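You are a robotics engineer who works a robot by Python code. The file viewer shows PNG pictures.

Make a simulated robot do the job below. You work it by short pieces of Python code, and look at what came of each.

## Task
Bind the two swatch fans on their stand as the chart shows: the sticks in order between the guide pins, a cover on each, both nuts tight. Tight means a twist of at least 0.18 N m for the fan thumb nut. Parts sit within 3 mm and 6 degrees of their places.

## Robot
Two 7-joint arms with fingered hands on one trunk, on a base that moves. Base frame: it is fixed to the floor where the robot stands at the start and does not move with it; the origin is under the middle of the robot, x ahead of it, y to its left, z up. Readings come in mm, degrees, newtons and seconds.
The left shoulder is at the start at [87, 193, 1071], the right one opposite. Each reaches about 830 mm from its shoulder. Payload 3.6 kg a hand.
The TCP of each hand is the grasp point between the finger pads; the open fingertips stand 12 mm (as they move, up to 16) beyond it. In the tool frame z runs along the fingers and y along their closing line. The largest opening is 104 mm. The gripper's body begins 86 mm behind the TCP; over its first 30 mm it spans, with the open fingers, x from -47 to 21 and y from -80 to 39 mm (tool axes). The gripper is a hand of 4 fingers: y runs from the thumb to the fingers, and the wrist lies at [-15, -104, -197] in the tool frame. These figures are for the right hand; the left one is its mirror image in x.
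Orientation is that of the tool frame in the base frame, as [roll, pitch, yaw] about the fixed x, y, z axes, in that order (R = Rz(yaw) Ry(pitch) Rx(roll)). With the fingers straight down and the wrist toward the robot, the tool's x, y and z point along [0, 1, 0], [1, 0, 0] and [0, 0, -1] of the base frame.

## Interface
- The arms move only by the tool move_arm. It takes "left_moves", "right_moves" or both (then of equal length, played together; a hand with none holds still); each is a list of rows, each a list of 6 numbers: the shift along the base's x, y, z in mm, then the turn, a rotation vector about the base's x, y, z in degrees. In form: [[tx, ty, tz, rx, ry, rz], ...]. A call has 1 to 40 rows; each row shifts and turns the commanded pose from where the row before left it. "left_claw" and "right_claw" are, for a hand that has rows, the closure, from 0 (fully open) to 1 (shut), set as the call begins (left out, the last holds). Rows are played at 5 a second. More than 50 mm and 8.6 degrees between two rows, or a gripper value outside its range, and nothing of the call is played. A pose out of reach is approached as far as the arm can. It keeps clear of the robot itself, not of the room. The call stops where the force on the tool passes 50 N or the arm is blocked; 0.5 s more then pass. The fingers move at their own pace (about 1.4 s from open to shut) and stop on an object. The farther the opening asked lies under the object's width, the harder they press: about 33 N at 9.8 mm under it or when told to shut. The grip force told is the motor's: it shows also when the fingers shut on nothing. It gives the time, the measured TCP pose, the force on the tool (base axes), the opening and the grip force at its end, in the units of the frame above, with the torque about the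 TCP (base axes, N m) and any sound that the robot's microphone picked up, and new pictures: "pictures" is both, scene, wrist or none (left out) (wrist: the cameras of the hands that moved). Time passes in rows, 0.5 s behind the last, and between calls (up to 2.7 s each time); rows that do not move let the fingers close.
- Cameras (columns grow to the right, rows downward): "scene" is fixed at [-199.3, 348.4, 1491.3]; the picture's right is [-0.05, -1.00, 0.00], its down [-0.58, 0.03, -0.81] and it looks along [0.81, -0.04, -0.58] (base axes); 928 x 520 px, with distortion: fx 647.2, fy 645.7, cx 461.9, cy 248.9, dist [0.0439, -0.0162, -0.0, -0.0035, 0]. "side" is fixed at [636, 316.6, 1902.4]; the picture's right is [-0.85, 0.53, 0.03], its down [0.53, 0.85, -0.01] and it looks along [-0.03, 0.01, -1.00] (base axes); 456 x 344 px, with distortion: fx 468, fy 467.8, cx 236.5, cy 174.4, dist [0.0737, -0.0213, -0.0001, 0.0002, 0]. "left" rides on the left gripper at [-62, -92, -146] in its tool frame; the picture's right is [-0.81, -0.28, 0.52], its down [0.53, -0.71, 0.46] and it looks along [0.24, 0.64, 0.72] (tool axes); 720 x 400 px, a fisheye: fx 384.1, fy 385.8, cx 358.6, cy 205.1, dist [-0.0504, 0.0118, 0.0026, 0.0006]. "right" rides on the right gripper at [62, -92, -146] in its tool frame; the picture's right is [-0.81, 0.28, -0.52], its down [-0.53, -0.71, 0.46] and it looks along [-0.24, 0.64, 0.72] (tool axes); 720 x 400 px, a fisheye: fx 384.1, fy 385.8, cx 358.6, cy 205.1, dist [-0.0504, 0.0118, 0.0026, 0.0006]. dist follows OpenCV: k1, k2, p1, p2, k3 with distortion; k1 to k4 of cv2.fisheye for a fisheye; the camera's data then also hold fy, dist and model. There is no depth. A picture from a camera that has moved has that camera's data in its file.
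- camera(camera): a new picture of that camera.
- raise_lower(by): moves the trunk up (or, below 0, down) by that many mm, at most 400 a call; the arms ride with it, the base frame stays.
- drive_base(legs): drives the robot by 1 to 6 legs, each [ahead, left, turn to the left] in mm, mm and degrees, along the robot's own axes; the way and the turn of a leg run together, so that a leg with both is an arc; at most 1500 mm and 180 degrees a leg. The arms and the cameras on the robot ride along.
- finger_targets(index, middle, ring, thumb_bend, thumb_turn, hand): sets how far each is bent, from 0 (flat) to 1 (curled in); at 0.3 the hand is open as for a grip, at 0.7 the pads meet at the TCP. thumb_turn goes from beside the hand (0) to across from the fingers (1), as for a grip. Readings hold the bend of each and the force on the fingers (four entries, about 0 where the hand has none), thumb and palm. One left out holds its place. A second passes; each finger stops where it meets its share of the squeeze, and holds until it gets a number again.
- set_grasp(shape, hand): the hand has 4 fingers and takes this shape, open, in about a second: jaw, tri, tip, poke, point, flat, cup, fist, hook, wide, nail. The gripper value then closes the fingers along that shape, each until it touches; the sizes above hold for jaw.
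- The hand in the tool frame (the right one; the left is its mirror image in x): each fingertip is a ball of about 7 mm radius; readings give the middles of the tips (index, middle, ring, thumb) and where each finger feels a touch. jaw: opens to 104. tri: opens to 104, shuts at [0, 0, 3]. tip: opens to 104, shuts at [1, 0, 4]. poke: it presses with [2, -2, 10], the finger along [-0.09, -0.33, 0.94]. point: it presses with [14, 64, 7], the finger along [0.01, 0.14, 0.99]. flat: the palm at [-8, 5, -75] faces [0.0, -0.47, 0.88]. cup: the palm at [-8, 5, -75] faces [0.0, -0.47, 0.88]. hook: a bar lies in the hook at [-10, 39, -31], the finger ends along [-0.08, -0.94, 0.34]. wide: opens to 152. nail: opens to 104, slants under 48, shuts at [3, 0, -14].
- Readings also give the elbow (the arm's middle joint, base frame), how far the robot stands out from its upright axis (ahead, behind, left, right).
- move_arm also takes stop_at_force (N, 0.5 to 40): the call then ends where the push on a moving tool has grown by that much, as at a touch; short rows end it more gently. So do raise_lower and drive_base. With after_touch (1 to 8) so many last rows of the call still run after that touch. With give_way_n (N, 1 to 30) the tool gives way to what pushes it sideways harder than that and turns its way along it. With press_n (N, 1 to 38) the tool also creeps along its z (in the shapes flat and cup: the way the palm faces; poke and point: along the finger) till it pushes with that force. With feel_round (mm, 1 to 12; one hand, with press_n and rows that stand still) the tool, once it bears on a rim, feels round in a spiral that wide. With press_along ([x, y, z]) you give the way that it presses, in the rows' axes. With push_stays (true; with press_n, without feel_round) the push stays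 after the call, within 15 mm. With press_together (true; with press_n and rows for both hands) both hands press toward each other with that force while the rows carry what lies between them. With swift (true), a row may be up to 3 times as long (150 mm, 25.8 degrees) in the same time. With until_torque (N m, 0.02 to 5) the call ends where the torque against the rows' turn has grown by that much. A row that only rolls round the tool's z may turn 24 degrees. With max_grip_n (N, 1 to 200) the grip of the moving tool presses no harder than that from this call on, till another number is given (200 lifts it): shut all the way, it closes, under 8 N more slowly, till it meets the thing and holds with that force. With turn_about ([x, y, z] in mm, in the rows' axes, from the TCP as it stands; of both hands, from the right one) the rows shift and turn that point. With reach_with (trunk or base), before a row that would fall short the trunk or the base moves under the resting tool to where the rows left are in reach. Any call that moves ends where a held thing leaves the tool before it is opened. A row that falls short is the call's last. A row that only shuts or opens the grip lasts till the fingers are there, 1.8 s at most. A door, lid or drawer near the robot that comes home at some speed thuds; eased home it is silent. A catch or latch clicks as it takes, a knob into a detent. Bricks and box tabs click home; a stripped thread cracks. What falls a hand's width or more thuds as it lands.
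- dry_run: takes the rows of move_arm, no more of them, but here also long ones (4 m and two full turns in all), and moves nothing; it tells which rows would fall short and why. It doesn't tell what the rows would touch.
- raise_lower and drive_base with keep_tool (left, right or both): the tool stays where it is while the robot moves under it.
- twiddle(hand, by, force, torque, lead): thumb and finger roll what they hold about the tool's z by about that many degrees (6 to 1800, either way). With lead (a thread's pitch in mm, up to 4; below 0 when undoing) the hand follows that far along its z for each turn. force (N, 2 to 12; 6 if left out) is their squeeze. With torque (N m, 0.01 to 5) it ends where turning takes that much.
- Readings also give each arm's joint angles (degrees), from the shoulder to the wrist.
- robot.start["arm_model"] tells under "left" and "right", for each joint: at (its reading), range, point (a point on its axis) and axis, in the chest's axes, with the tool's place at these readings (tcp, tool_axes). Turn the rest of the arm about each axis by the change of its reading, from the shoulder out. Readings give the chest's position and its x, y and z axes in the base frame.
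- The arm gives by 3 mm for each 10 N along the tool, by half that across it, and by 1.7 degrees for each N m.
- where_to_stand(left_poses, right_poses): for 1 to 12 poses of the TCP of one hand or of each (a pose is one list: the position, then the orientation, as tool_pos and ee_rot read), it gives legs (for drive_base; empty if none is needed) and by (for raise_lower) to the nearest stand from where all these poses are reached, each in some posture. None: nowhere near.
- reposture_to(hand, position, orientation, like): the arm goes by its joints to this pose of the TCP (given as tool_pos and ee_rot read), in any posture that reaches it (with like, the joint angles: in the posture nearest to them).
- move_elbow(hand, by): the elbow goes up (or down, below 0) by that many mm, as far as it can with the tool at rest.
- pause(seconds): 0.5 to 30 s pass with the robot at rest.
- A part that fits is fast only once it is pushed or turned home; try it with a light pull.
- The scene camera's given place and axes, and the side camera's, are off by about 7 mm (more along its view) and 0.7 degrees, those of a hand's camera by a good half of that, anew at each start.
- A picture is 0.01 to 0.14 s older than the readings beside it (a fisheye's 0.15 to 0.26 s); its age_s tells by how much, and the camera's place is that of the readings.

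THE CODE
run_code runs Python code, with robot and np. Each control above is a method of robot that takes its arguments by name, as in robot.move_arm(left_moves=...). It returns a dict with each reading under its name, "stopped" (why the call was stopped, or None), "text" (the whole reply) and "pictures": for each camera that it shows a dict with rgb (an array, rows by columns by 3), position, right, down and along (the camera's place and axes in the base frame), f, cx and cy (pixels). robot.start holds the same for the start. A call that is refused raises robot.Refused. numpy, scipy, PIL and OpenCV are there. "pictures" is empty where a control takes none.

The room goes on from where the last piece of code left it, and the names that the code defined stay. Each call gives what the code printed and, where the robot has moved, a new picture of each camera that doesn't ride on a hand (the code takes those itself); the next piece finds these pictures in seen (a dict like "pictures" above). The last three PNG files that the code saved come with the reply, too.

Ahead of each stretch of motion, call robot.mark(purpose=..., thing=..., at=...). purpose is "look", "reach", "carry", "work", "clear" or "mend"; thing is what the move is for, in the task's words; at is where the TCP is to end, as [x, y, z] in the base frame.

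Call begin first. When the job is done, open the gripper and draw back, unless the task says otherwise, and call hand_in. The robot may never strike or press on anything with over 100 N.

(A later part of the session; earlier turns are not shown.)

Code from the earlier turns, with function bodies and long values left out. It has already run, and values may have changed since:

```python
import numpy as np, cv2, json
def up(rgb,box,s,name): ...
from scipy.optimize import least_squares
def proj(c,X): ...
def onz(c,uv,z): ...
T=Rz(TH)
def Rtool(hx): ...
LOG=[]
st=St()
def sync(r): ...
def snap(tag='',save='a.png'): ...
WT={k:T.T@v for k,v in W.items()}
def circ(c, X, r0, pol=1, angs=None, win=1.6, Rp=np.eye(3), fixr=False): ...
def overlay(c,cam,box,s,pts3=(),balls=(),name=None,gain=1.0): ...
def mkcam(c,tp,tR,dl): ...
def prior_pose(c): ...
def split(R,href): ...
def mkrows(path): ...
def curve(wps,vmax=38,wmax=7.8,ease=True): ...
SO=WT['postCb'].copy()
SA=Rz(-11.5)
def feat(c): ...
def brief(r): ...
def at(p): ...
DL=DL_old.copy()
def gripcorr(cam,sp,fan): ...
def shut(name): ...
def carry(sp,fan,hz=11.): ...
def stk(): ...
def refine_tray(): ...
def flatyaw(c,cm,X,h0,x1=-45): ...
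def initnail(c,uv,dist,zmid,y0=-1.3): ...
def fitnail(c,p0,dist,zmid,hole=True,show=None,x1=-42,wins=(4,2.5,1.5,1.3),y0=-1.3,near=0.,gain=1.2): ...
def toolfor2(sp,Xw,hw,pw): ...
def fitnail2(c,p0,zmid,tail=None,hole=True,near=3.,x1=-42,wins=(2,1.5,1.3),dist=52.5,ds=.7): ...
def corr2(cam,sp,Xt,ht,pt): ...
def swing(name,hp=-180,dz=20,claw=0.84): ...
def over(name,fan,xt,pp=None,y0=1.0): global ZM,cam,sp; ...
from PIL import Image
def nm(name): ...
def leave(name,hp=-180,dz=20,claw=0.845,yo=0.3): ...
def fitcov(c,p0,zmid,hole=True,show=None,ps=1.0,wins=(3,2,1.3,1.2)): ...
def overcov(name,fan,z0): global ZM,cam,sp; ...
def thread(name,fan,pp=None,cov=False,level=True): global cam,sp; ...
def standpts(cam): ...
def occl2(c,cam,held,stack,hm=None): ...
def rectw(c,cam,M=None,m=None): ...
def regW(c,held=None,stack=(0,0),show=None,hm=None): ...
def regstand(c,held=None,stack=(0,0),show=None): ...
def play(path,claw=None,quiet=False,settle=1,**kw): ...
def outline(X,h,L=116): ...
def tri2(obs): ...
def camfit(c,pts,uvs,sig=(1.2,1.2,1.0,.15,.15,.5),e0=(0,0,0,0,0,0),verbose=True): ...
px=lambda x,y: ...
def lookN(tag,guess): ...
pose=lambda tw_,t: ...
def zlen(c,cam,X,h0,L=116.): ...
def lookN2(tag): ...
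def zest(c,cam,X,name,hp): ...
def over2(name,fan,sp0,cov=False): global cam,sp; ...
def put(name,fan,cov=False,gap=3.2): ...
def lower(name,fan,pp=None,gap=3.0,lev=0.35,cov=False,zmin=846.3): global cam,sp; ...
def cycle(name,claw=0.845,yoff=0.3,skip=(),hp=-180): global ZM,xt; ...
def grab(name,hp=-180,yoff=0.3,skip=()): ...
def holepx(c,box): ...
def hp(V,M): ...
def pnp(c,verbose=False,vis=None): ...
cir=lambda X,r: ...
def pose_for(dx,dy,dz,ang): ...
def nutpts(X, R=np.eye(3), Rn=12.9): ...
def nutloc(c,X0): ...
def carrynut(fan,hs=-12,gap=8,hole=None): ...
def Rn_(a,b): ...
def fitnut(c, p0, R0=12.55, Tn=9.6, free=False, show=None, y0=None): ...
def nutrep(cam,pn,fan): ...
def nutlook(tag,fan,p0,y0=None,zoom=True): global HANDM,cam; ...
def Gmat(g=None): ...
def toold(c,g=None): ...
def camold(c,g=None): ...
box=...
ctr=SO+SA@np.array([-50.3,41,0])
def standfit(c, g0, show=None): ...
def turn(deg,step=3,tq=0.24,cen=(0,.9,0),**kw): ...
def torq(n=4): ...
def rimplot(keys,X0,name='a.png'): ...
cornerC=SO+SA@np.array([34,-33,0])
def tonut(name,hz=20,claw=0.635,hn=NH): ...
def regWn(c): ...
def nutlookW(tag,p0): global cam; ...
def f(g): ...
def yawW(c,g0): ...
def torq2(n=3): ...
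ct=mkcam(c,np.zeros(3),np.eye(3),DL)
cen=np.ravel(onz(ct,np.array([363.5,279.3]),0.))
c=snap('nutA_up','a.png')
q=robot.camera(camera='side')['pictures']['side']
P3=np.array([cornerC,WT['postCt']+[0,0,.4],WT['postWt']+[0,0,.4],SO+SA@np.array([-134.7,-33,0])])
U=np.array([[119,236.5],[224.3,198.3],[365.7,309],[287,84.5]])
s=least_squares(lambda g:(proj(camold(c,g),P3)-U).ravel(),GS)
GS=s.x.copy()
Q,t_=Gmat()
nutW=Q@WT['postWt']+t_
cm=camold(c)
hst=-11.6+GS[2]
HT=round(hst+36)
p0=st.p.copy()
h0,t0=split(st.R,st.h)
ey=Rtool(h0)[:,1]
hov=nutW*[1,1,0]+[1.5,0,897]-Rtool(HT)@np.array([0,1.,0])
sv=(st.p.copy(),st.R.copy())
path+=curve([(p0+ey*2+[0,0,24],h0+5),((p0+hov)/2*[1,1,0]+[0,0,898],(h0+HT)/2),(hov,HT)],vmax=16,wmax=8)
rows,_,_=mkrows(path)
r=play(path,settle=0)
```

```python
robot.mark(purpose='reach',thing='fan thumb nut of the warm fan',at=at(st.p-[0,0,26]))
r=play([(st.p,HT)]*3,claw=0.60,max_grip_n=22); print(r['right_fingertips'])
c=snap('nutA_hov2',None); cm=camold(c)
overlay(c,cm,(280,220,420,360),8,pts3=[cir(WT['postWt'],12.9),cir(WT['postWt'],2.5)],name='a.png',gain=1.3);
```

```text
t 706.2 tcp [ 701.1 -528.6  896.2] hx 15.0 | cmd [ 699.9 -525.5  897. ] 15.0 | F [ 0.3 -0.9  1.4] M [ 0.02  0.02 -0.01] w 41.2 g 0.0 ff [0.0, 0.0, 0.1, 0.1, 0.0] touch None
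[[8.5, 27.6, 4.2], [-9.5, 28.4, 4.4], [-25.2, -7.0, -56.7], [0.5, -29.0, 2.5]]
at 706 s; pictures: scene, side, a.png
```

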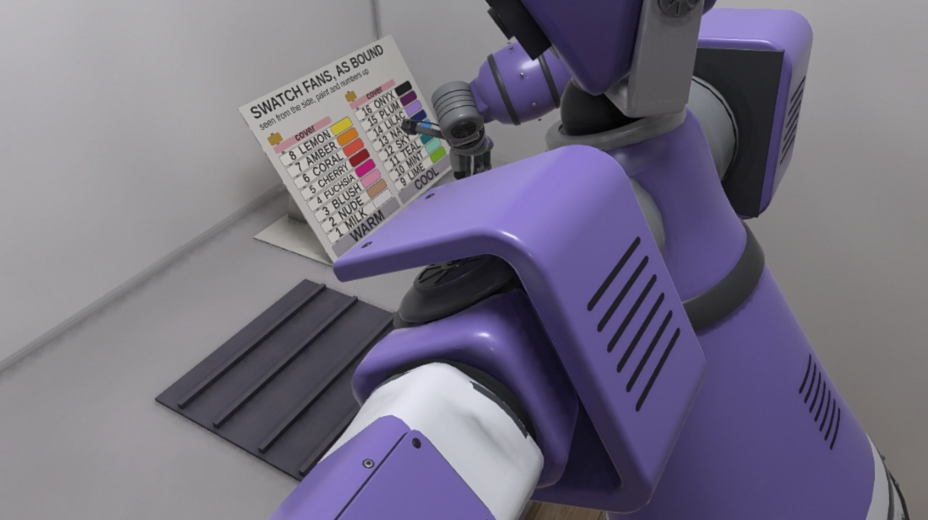

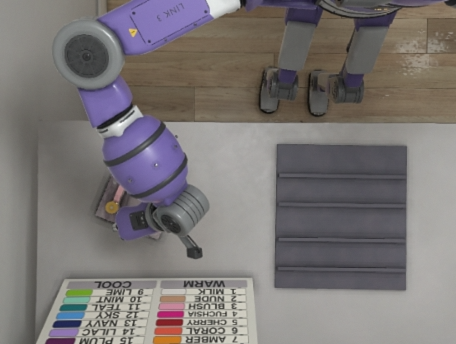

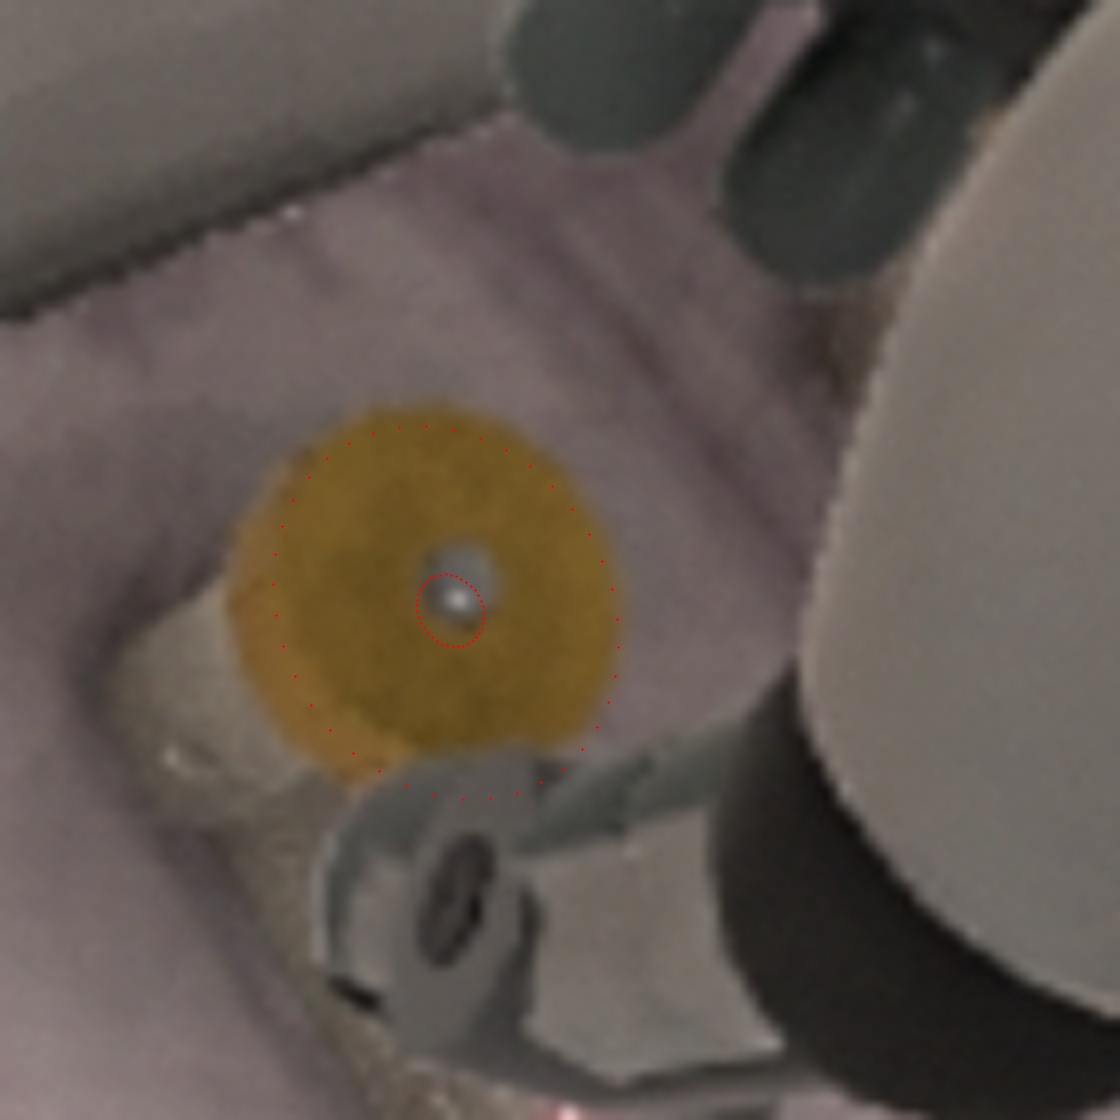

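```python
cam=mkcam(c,*prior_pose(c),DL)
Xn=np.ravel(onz(cam,np.array([337.0,292.6]),871.3)); print(Xn,cam['tR'].T@(Xn-cam['tp']),cam['tp'])
tgt=Xn*[1,1,0]+[0,0,870.8]-Rtool(HT)@np.array([-0.2,.9,0]); d=tgt-cam['tp']; print(d)
assert np.linalg.norm(d[:2])<4.5
p=st.p+d
r=play([(p+[0,0,z],HT) for z in (21,15,9,3.5,0,0)],stop_at_force=3); print(r['right_fingertips'])
c=snap('nutA_tri3',None); cam=mkcam(c,*prior_pose(c),DL); ct=mkcam(c,np.zeros(3),np.eye(3),DL)
zt=cam['tp'][2]-871.0
X,r_,e=circ(ct,np.array([0,.9,zt]),12.8,-1,angs=np.arange(40,200,6),win=2,fixr=True); print('rim centre in tool',X,e)
overlay(c,ct,(270,190,450,370),6,pts3=nutpts(np.array([0,.9,zt]))[::2],name='a.png',gain=1.4);
```

```text
[ 699.35 -528.13  871.3 ] [-2.07  0.03 25.06] [ 701.4  -527.59  896.35]
[ -2.09   0.39 -25.55]
t 707.7 tcp [ 699.5 -528.2  870.6] hx 15.0 | cmd [ 697.9 -525.1  871.4] 15.0 | F [0.5 0.3 0.3] M [-0.02 -0.01  0.  ] w 41.2 g 0.0 ff [0.1, 0.1, 0.0, 0.1, 0.0] touch None
[[8.5, 27.6, 4.2], [-9.5, 28.4, 4.4], [-25.2, -7.0, -56.7], [0.5, -29.0, 2.5]]
rim centre in tool [ 0.2   3.66 -0.19] 0.7965115931506361
at 708 s; pictures: scene, side, a.png
```

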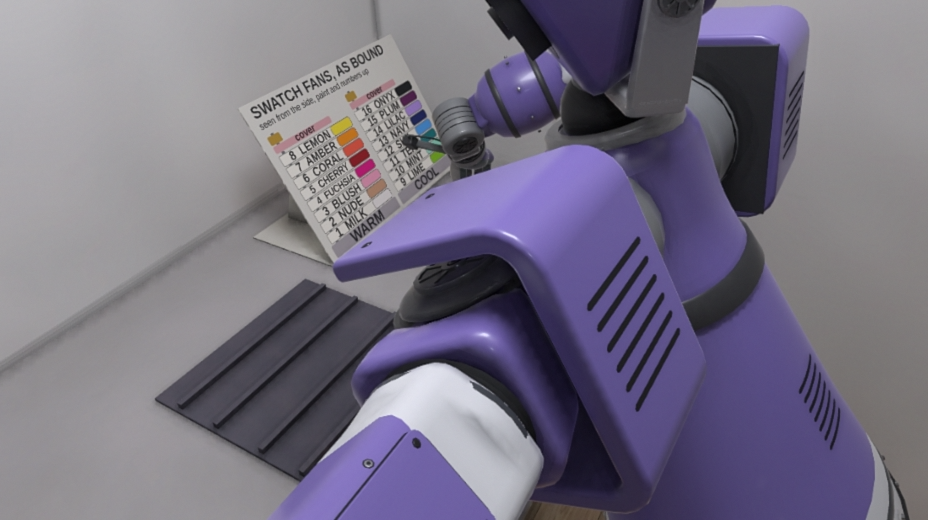

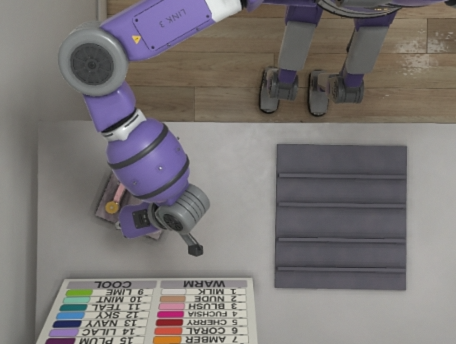

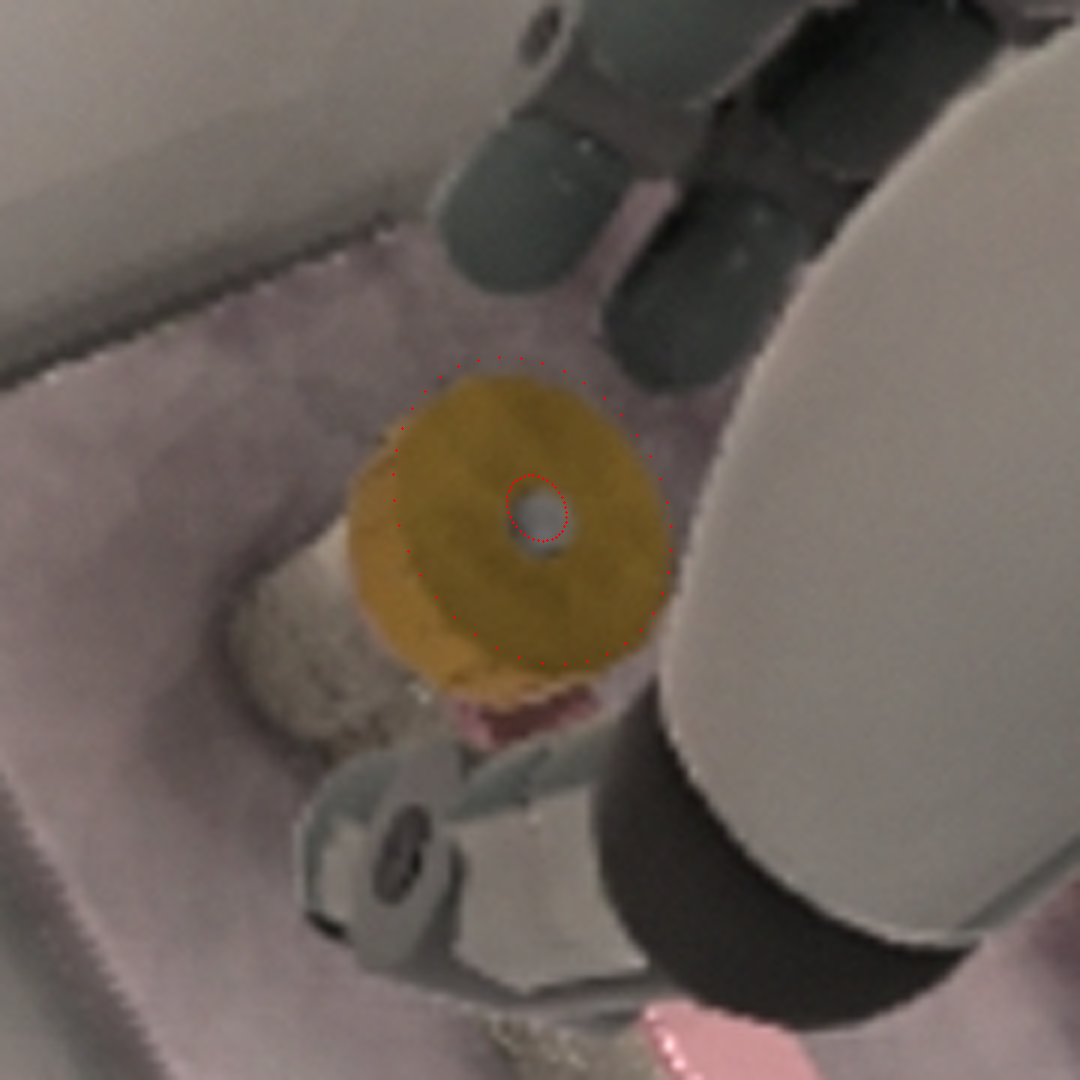

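```python
robot.mark(purpose='work',thing='fan thumb nut of the warm fan',at=at(st.p))
p=st.p+st.R@np.array([-.5,-.6,.5])
r=play([(p,HT)]*4,claw=1.0,max_grip_n=22); print(r['right_fingertips'])
assert r['right_width']>13 and min(r['right_finger forces'][:2])>3
r=turn(24,step=4,tq=0.36,press_n=4,cen=(0,.5,0))
torq2(2)
c=snap('nutA_t5',None)
overlay(c,camold(c),(200,150,560,400),4,pts3=[box,cir(WT['postWt'],12.9),cir(WT['postCt'],12.9)],name='a.png',gain=1.3);
```

```text
t 710.0 tcp [ 698.5 -527.3  870.1] hx 15.0 | cmd [ 697.2 -524.6  870.9] 15.0 | F [ 1.7 -1.4 -0.9] M [-0.02  0.02  0.03] w 18.5 g 15.2 ff [8.0, 7.0, 0.0, 0.0, 13.3] touch [[6.1, 13.5, 3.5], [-6.2, 12.4, 3.0], None, [-0.2, -11.2, 2.3]]
[[9.1, 16.1, 3.9], [-9.3, 15.9, 3.1], [-25.7, -5.2, -65.3], [0.3, -16.2, 3.1]]
t 711.8 tcp [ 699.5 -526.8  867.6] hx -8.9 | cmd [ 697.4 -524.6  870.9] -9.0 | F [ 0.7 -2.4  4.1] M [-0.02  0.01  0.16] w 16.8 g 22.3 ff [12.9, 11.1, 0.1, 0.0, 22.0] touch [[7.8, 12.1, 4.3], [-6.0, 11.6, 3.9], None, [-1.8, -11.0, 1.7]]
[[8.5, 15.0, 4.0], [-8.0, 15.7, 2.9], [-25.4, -3.8, -65.6], [-4.1, -16.8, 1.9]]
[[7.1, 12.1, 4.9], [-7.6, 10.9, 3.4], None, [-1.2, -10.7, 2.6]] [-0.06 -0.04  0.14] [-1.9 -0.2  4.8] [12.3, 8.4, 0.1, 0.0, 22.3, 0.1]
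[[7.0, 11.9, 4.0], [-8.2, 10.3, 2.8], None, [-0.1, -11.6, 1.5]] [-0.05 -0.04  0.15] [-1.8 -0.4  5.6] [12.6, 8.2, 0.1, 0.0, 21.8, 0.0]
mean Mz 0.145
at 713 s; pictures: scene, side, a.png
```

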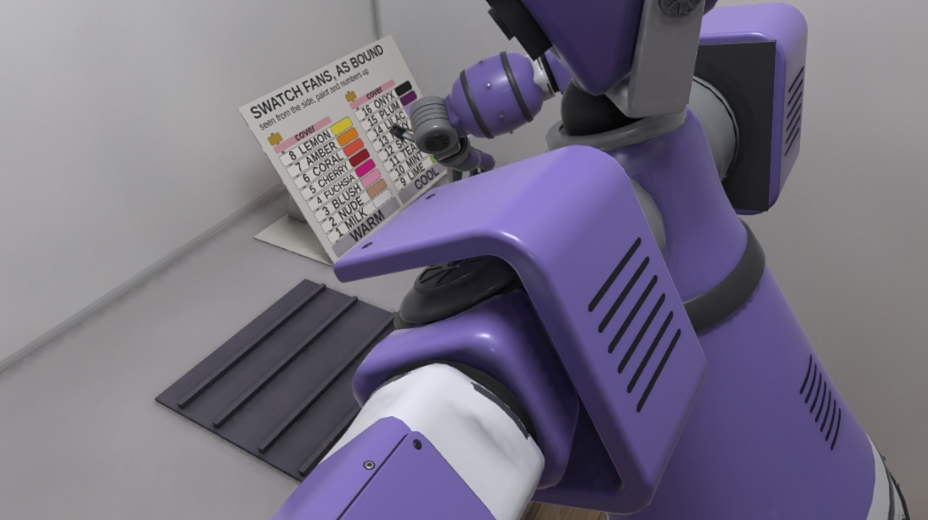

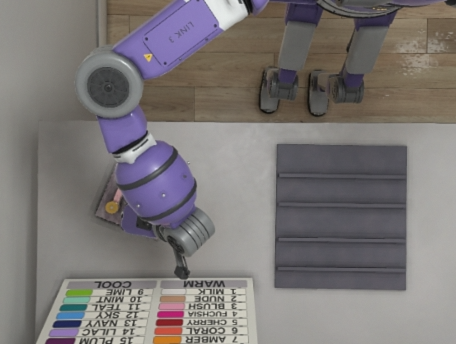

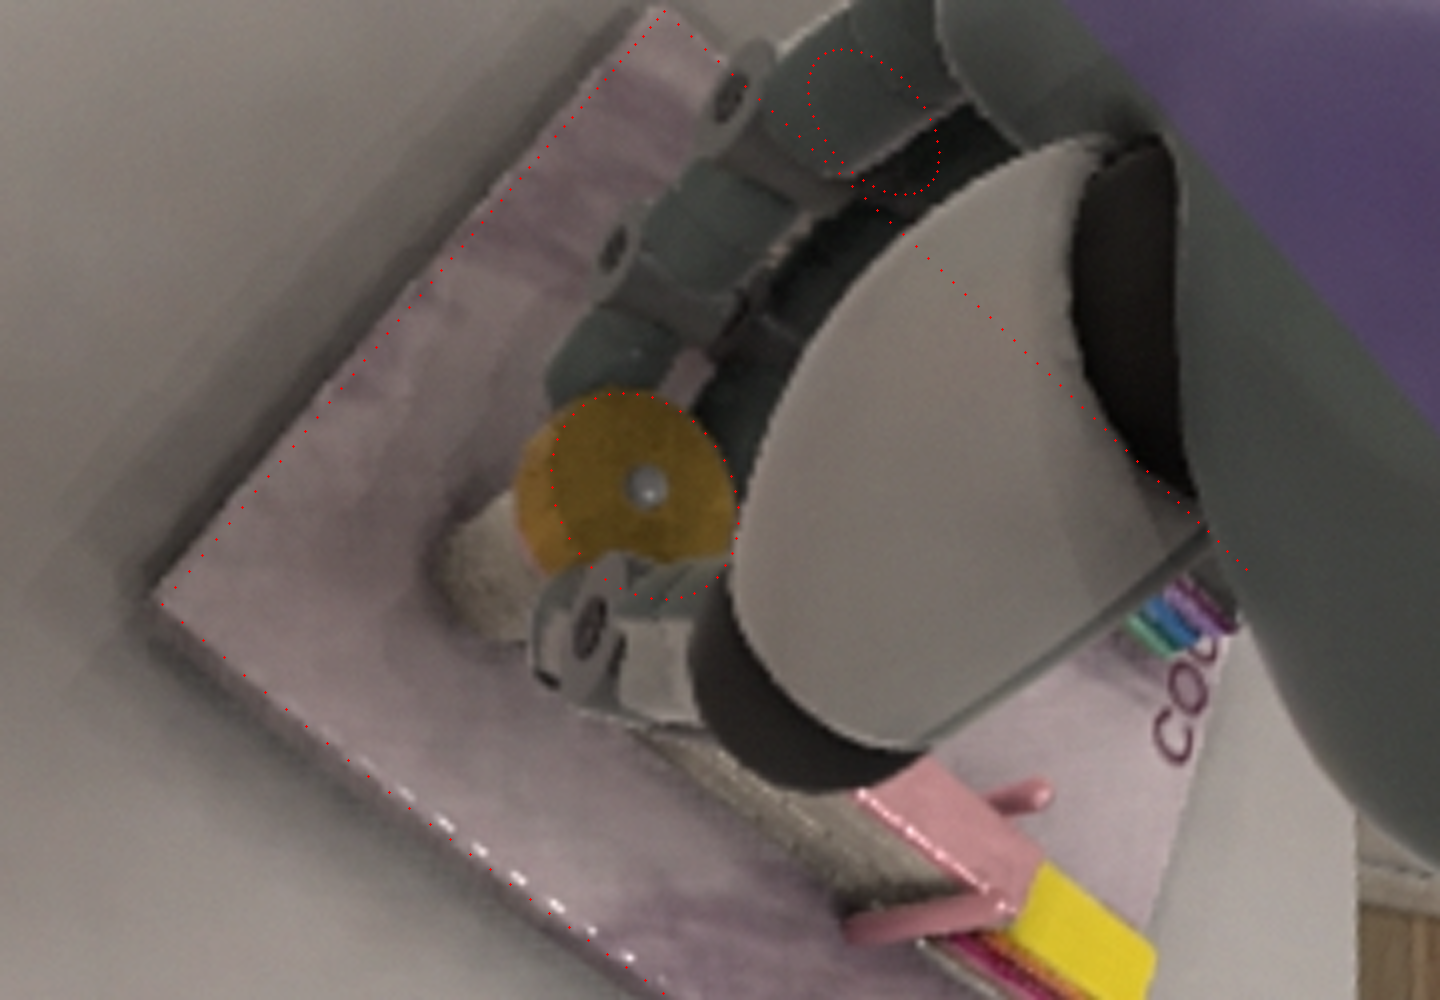

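```python
def avgpic(n=24):
    A=0
    for i in range(n):
        q=robot.camera(camera='right')['pictures']['right']; A=A+q['rgb'].astype(np.float32)/(q['rgb'][200:330,300:420].mean()+1e-6)
    return A/n
def showavg(A,box=(322,238,392,302),s=14):
    x0,y0,x1,y1=box; im=A[y0:y1,x0:x1]; g=im[...,0]+im[...,1]
    hi=g-cv2.GaussianBlur(g,(0,0),2.5)
    a=cv2.resize(np.clip(im*150,0,255),None,fx=s,fy=s,interpolation=cv2.INTER_CUBIC); b=cv2.resize(np.clip(128+hi*1100,0,255),None,fx=s,fy=s,interpolation=cv2.INTER_CUBIC)
    return np.clip(np.hstack([a,np.dstack([b]*3)]),0,255).astype(np.uint8)
AV={}
AV['t5']=avgpic(); Image.fromarray(showavg(AV['t5'])).save('a.png')
```

```text
at 713 s; pictures: a.png
```

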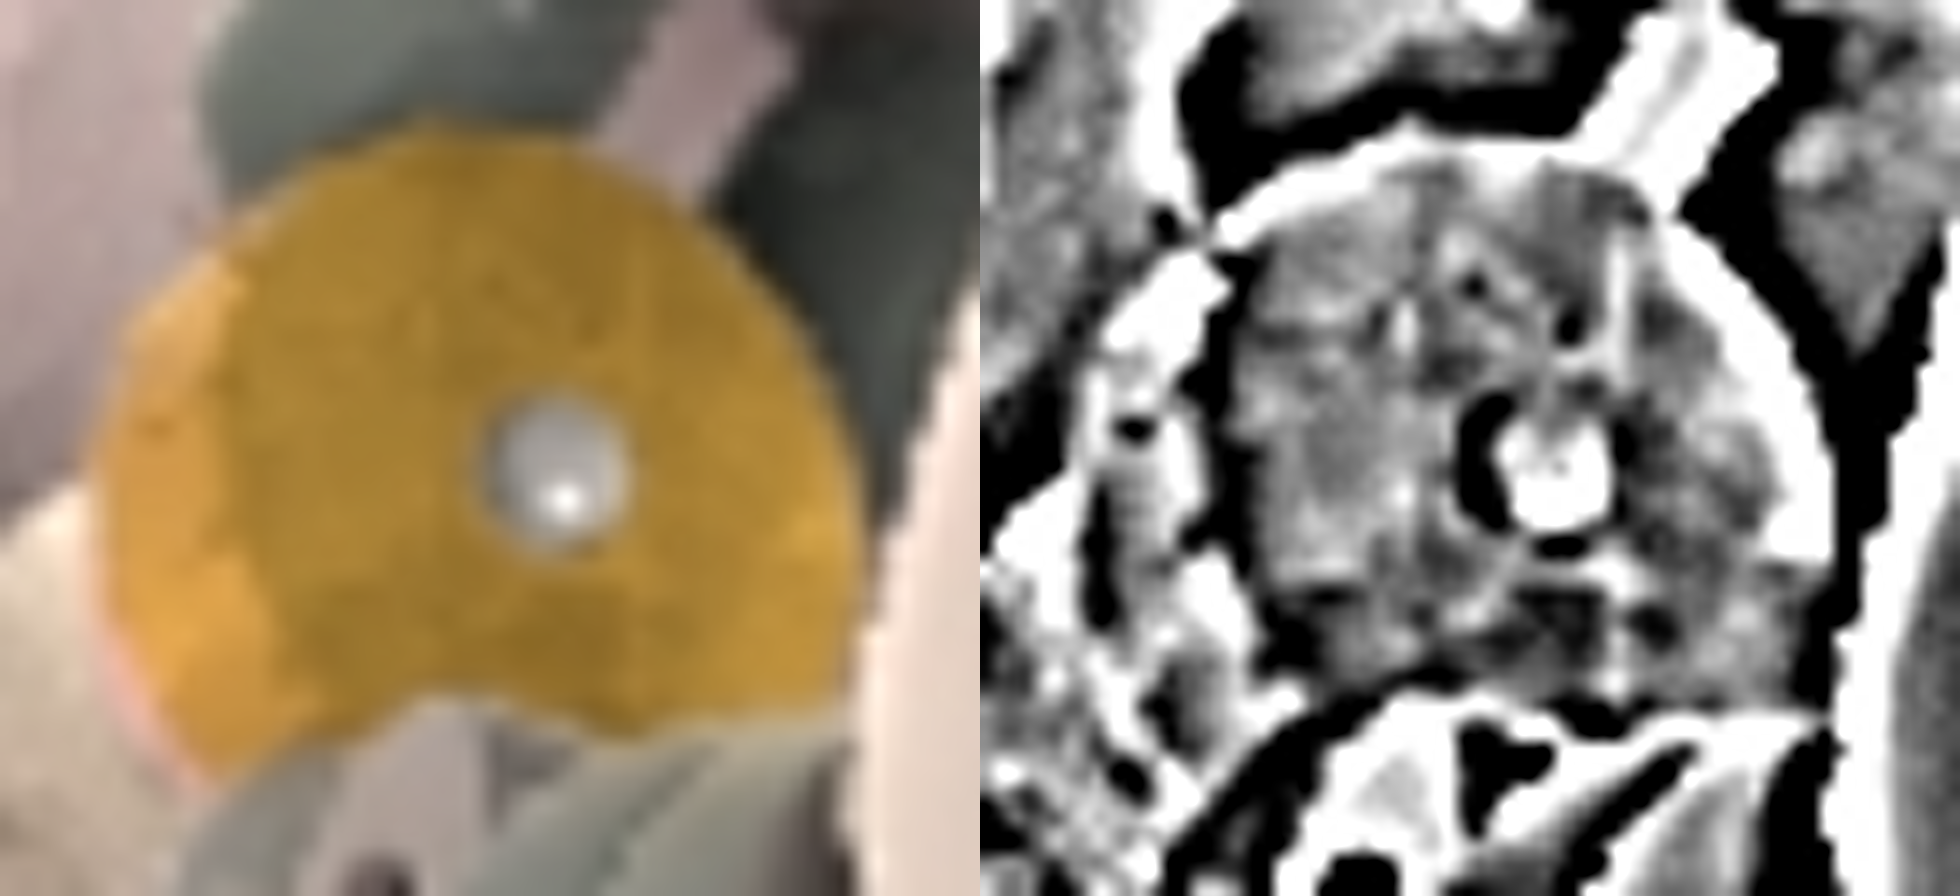

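```python
r=turn(11.25,step=2.8,tq=0.2,press_n=4,cen=(0,.5,0),max_grip_n=28,right_claw=1.0)
torq2(2)
c=snap('nutA_t6',None)
AV['t6']=avgpic(4); Image.fromarray(np.vstack([showavg(AV['t5'],s=11),showavg(AV['t6'],s=11)])).save('a.png')
```

```text
t 714.0 tcp [ 698.4 -525.5  867.7] hx -20.0 | cmd [ 697.5 -524.6  870.9] -20.2 | F [-3.   1.2  2.2] M [-0.05 -0.03  0.17] w 14.8 g 28.1 ff [16.2, 10.4, 0.0, 0.0, 27.9] touch [[9.3, 10.8, 4.1], [-6.6, 9.3, 3.2], None, [-0.7, -11.4, 2.4]]
[[10.3, 14.8, 4.0], [-9.4, 14.6, 2.6], [-25.4, -3.8, -65.6], [-0.4, -15.3, 2.6]]
[[7.7, 11.8, 4.0], [-7.4, 10.0, 3.6], None, [0.4, -10.7, 1.6]] [-0.02 -0.01  0.18] [-2.9  1.1  2.7] [18.0, 10.7, 0.0, 0.1, 28.0, 0.0]
[[4.8, 12.9, 4.4], [-6.9, 9.5, 3.0], None, [1.6, -10.9, 2.1]] [-0.01 -0.01  0.21] [-4.1  1.3  2.9] [17.9, 10.4, 0.0, 0.1, 27.3, 0.1]
mean Mz 0.195
at 715 s; pictures: scene, side, a.png
```

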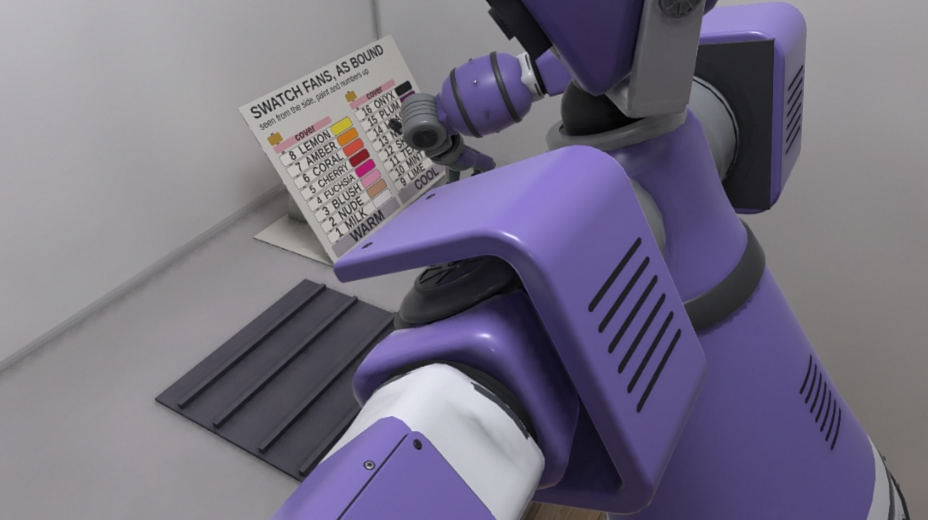

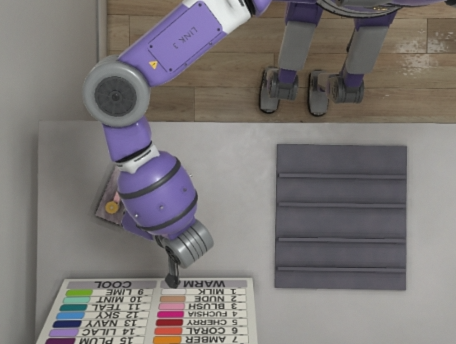

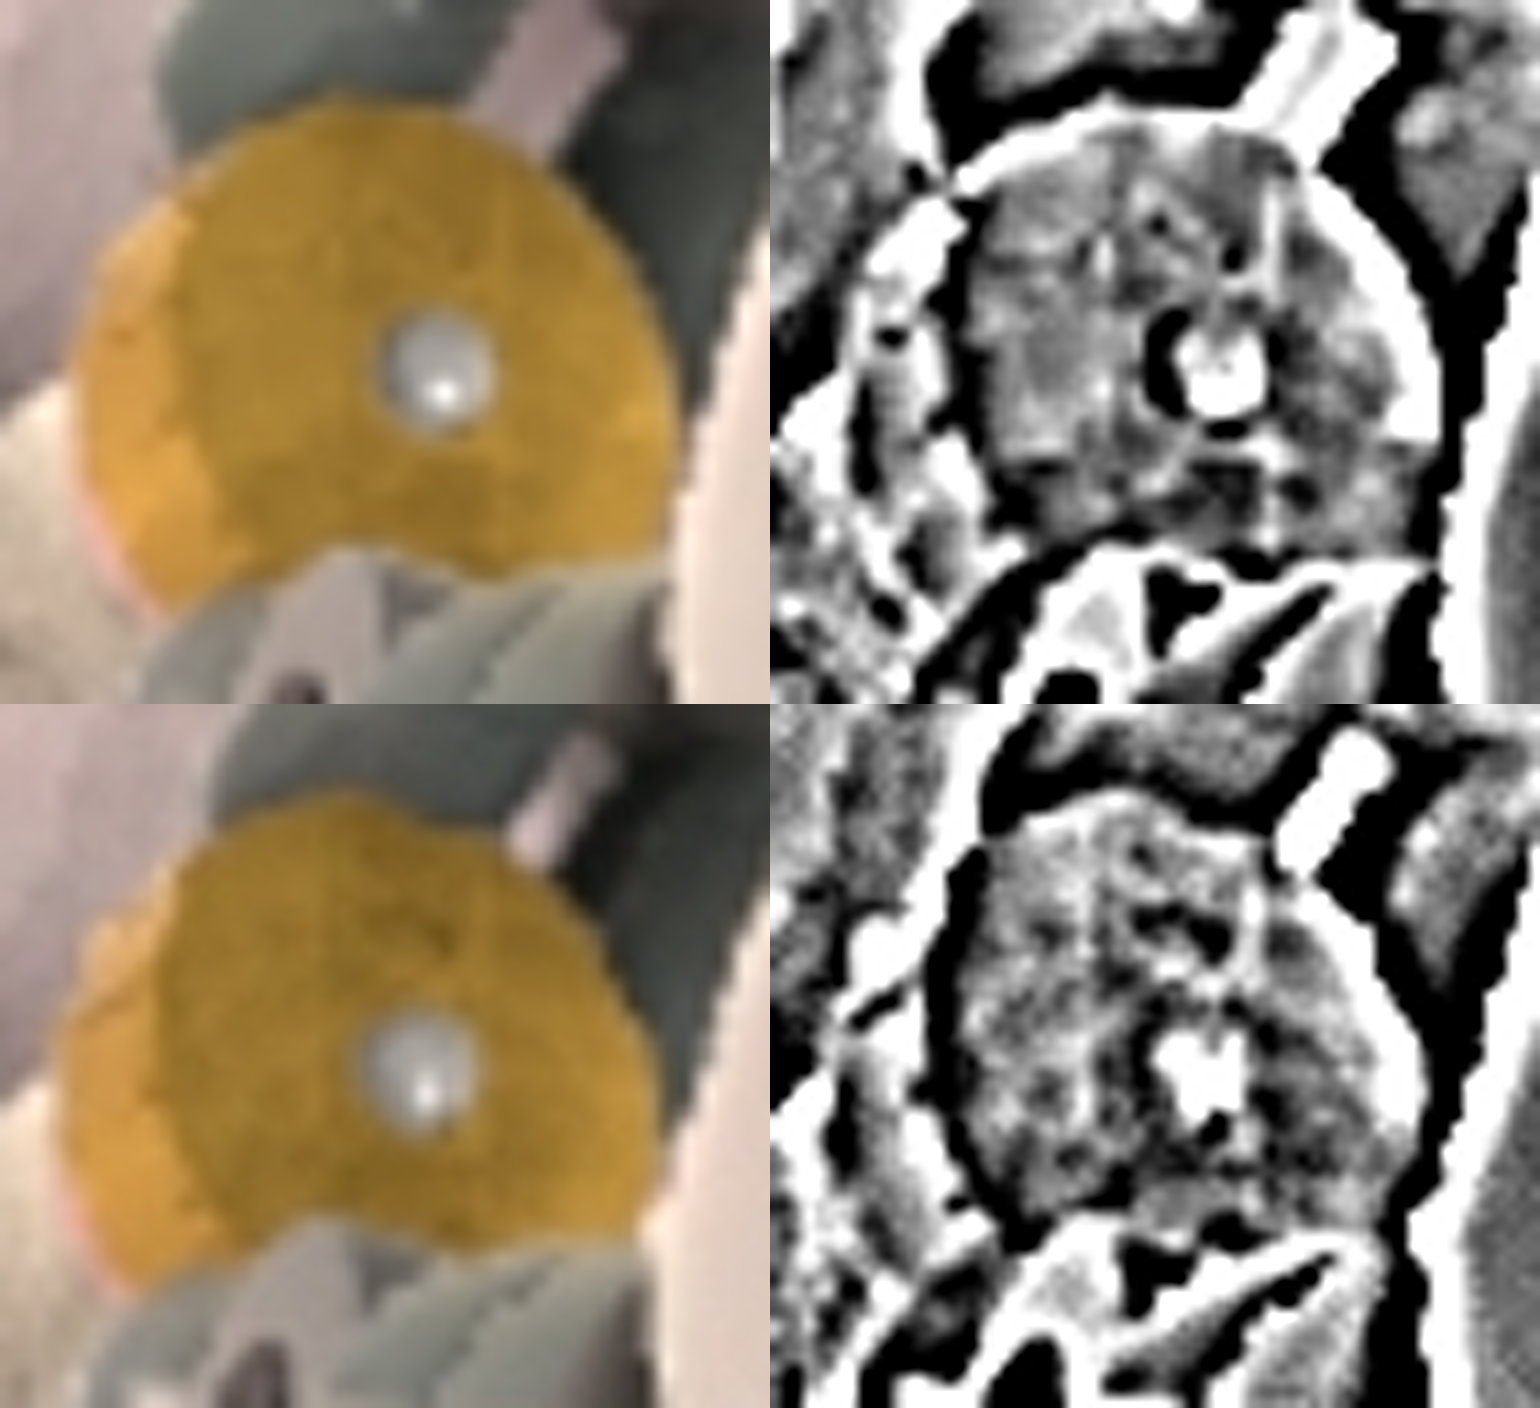

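```python
rows=[[float(a) for a in np.r_[T@np.array([-.15,.05,0]),0,0,-2.75]] for i in range(4)]
r=robot.move_arm(right_moves=rows,right_claw=1.0,max_grip_n=200,press_n=4.5,until_torque=0.2); st.r=r; sync(r); brief(r); print(r['right_fingertips'])
torq2(3)
c=snap('nutA_t7',None)
AV['t7']=avgpic(4); Image.fromarray(np.vstack([showavg(AV['t6'],s=11),showavg(AV['t7'],s=11)])).save('a.png')
overlay(c,camold(c),(200,150,560,400),4,pts3=[box,cir(WT['postWt'],12.9),cir(WT['postCt'],12.9)],name='b.png',gain=1.3);
```

```text
t 716.4 tcp [ 697.7 -525.8  868.5] hx -30.9 | cmd [ 697.7 -525.8  868.5] -30.9 | F [-1.8  1.8  5.4] M [-0.04 -0.01  0.17] w 12.5 g 33.0 ff [30.5, 29.0, 0.0, 0.0, 33.1] touch [[10.6, 11.3, 4.2], [-4.0, 11.9, 2.5], None, [0.3, -9.6, 2.3]]
[[14.3, 12.6, 4.4], [-6.1, 14.6, 2.5], [-25.4, -3.8, -65.6], [-0.5, -14.9, 2.3]]
[[6.6, 13.1, 4.2], [-7.2, 9.5, 3.1], None, [9.7, -10.9, 1.3]] [-0.1  -0.07  0.28] [-5.1  1.1  4. ] [27.1, 29.0, 0.0, 0.0, 29.0, 0.0]
[[1.9, 12.9, 4.2], [-11.8, 9.3, 5.3], None, [7.4, -10.2, 1.4]] [-0.09  0.05  0.28] [-0.6 -0.2  2.4] [19.1, 19.2, 0.0, 0.0, 30.7, 0.0]
[[0.6, 13.4, 2.9], [-10.7, 10.6, 5.7], None, [5.8, -10.7, 1.4]] [-0.06  0.01  0.22] [-0.2  1.1  4.1] [19.6, 20.1, 0.0, 0.0, 32.4, 0.0]
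mean Mz 0.26
at 718 s; pictures: scene, side, a.png, b.png
```

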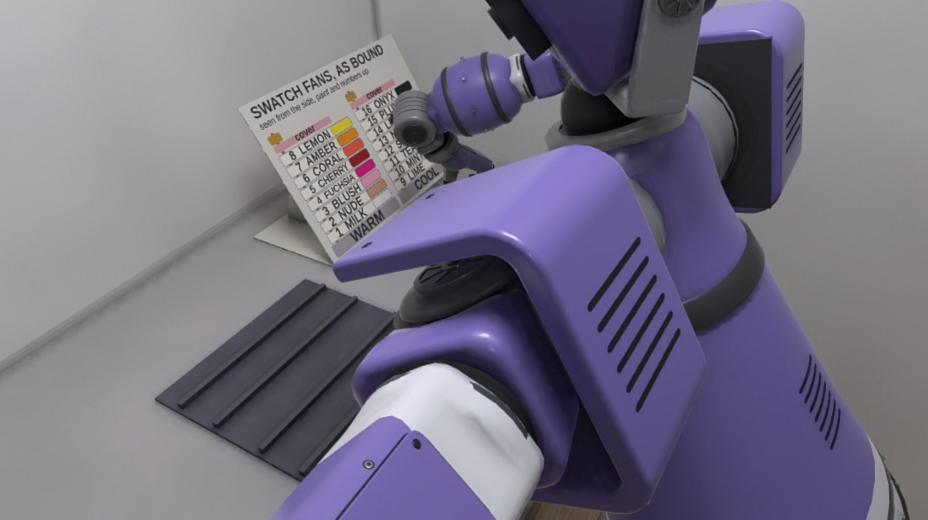

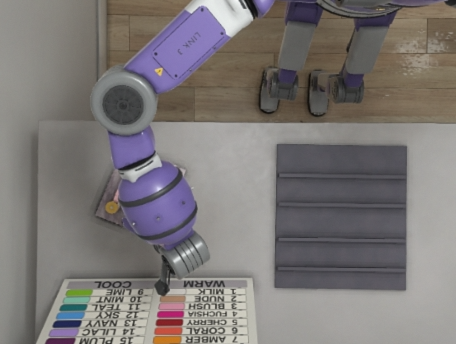

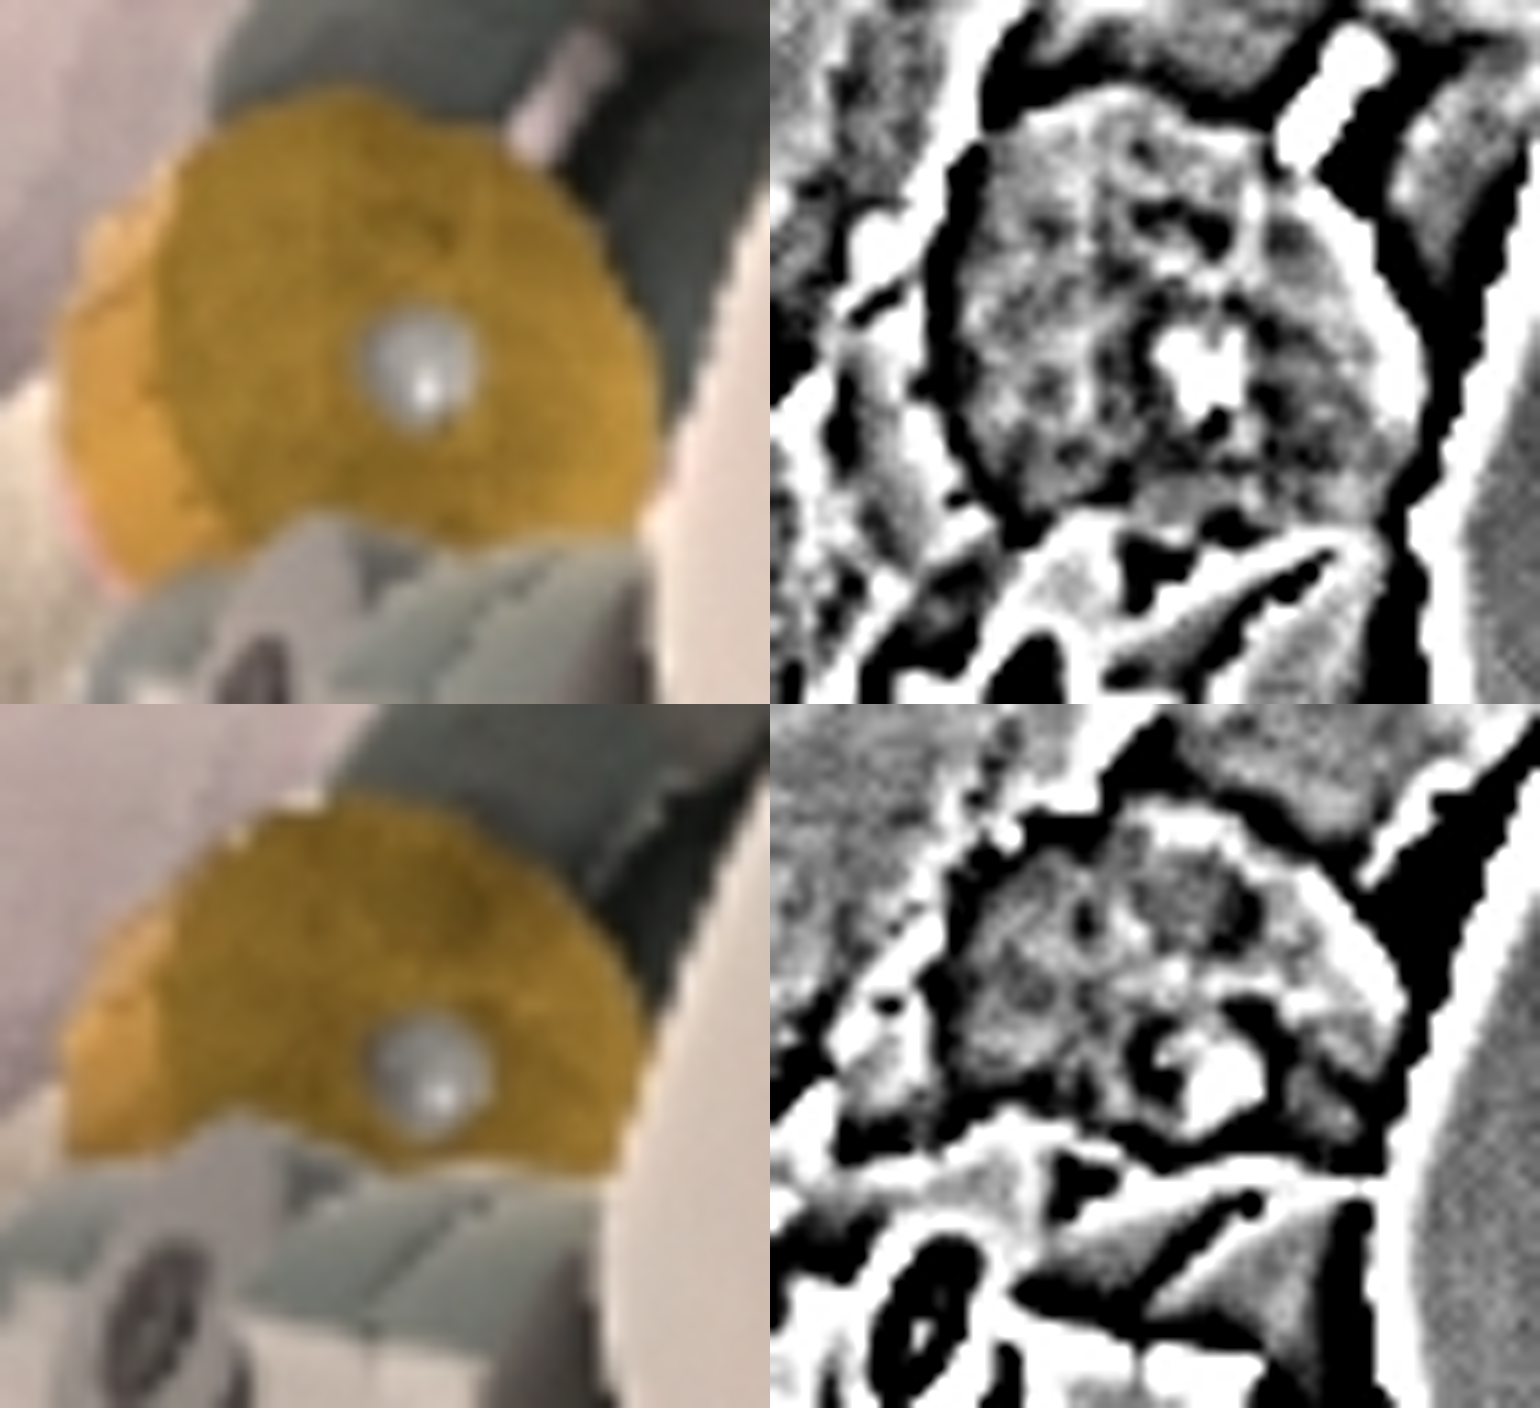

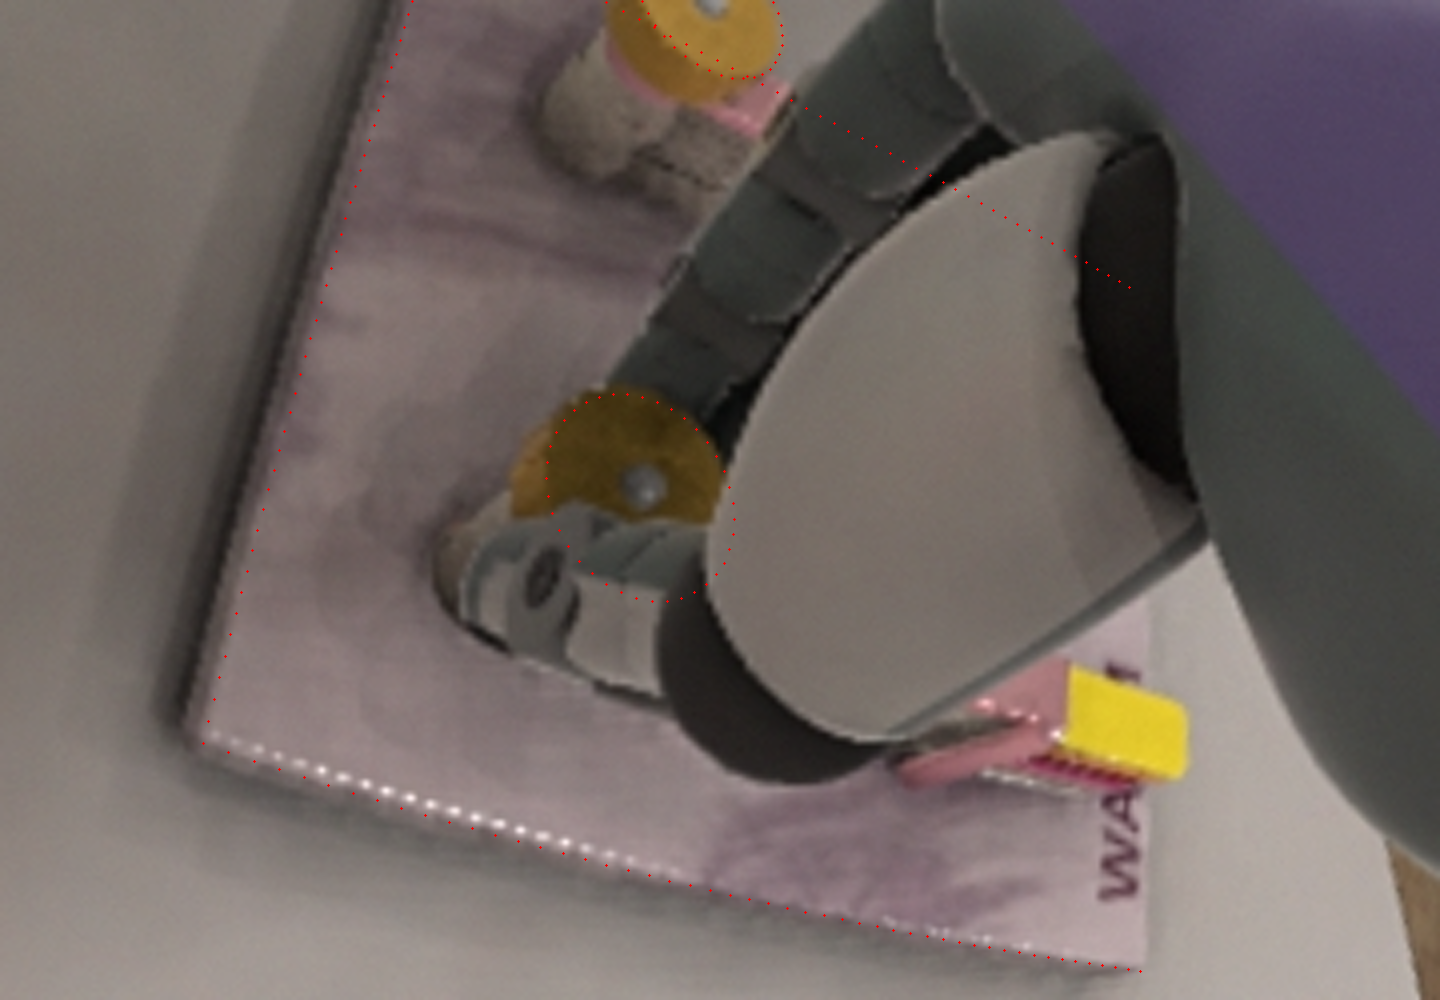

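```python
cs={q['tag']:q for q in LOG}
a=overlay(cs['nutA_t4'],cam,(192,168,262,248),11,gain=1.4); b=overlay(cs['nutA_up'],cam,(188,166,258,246),11,gain=1.4)
Image.fromarray(np.hstack([a,b])).save('a.png')
def crop(k,s=9):
    q=cs[k]; ct=mkcam(q,np.zeros(3),np.eye(3),DL); X,r_,e=circ(ct,np.array([0,.9,-1.]),2.6,-1,win=1.5); u=proj(ct,X).ravel()
    M=np.array([[1/s,0,u[0]-40],[0,1/s,u[1]-27]]); im=cv2.warpAffine(q['rgb'].astype(np.float32),M,(32*s,56*s),flags=cv2.INTER_CUBIC|cv2.WARP_INVERSE_MAP)
    im=im/np.median(im[25*s:30*s,10*s:14*s,0])*190; im=np.clip((im-60)*1.5,0,255).astype(np.uint8); cv2.putText(im,k[3:],(5,20),0,.7,(255,255,255),2); return im
Image.fromarray(np.vstack([np.hstack([crop(k) for k in('nutB_tri2','nutB_t1','nutB_t2b','nutB_t3','nutB_t4','nutB_t5')]),np.hstack([crop(k) for k in('nutA_tri2','nutA_t1','nutA_t2','nutA_t5','nutA_t6','nutA_t7')])])).save('b.png')
```

```text
at 718 s; pictures: a.png, b.png
```

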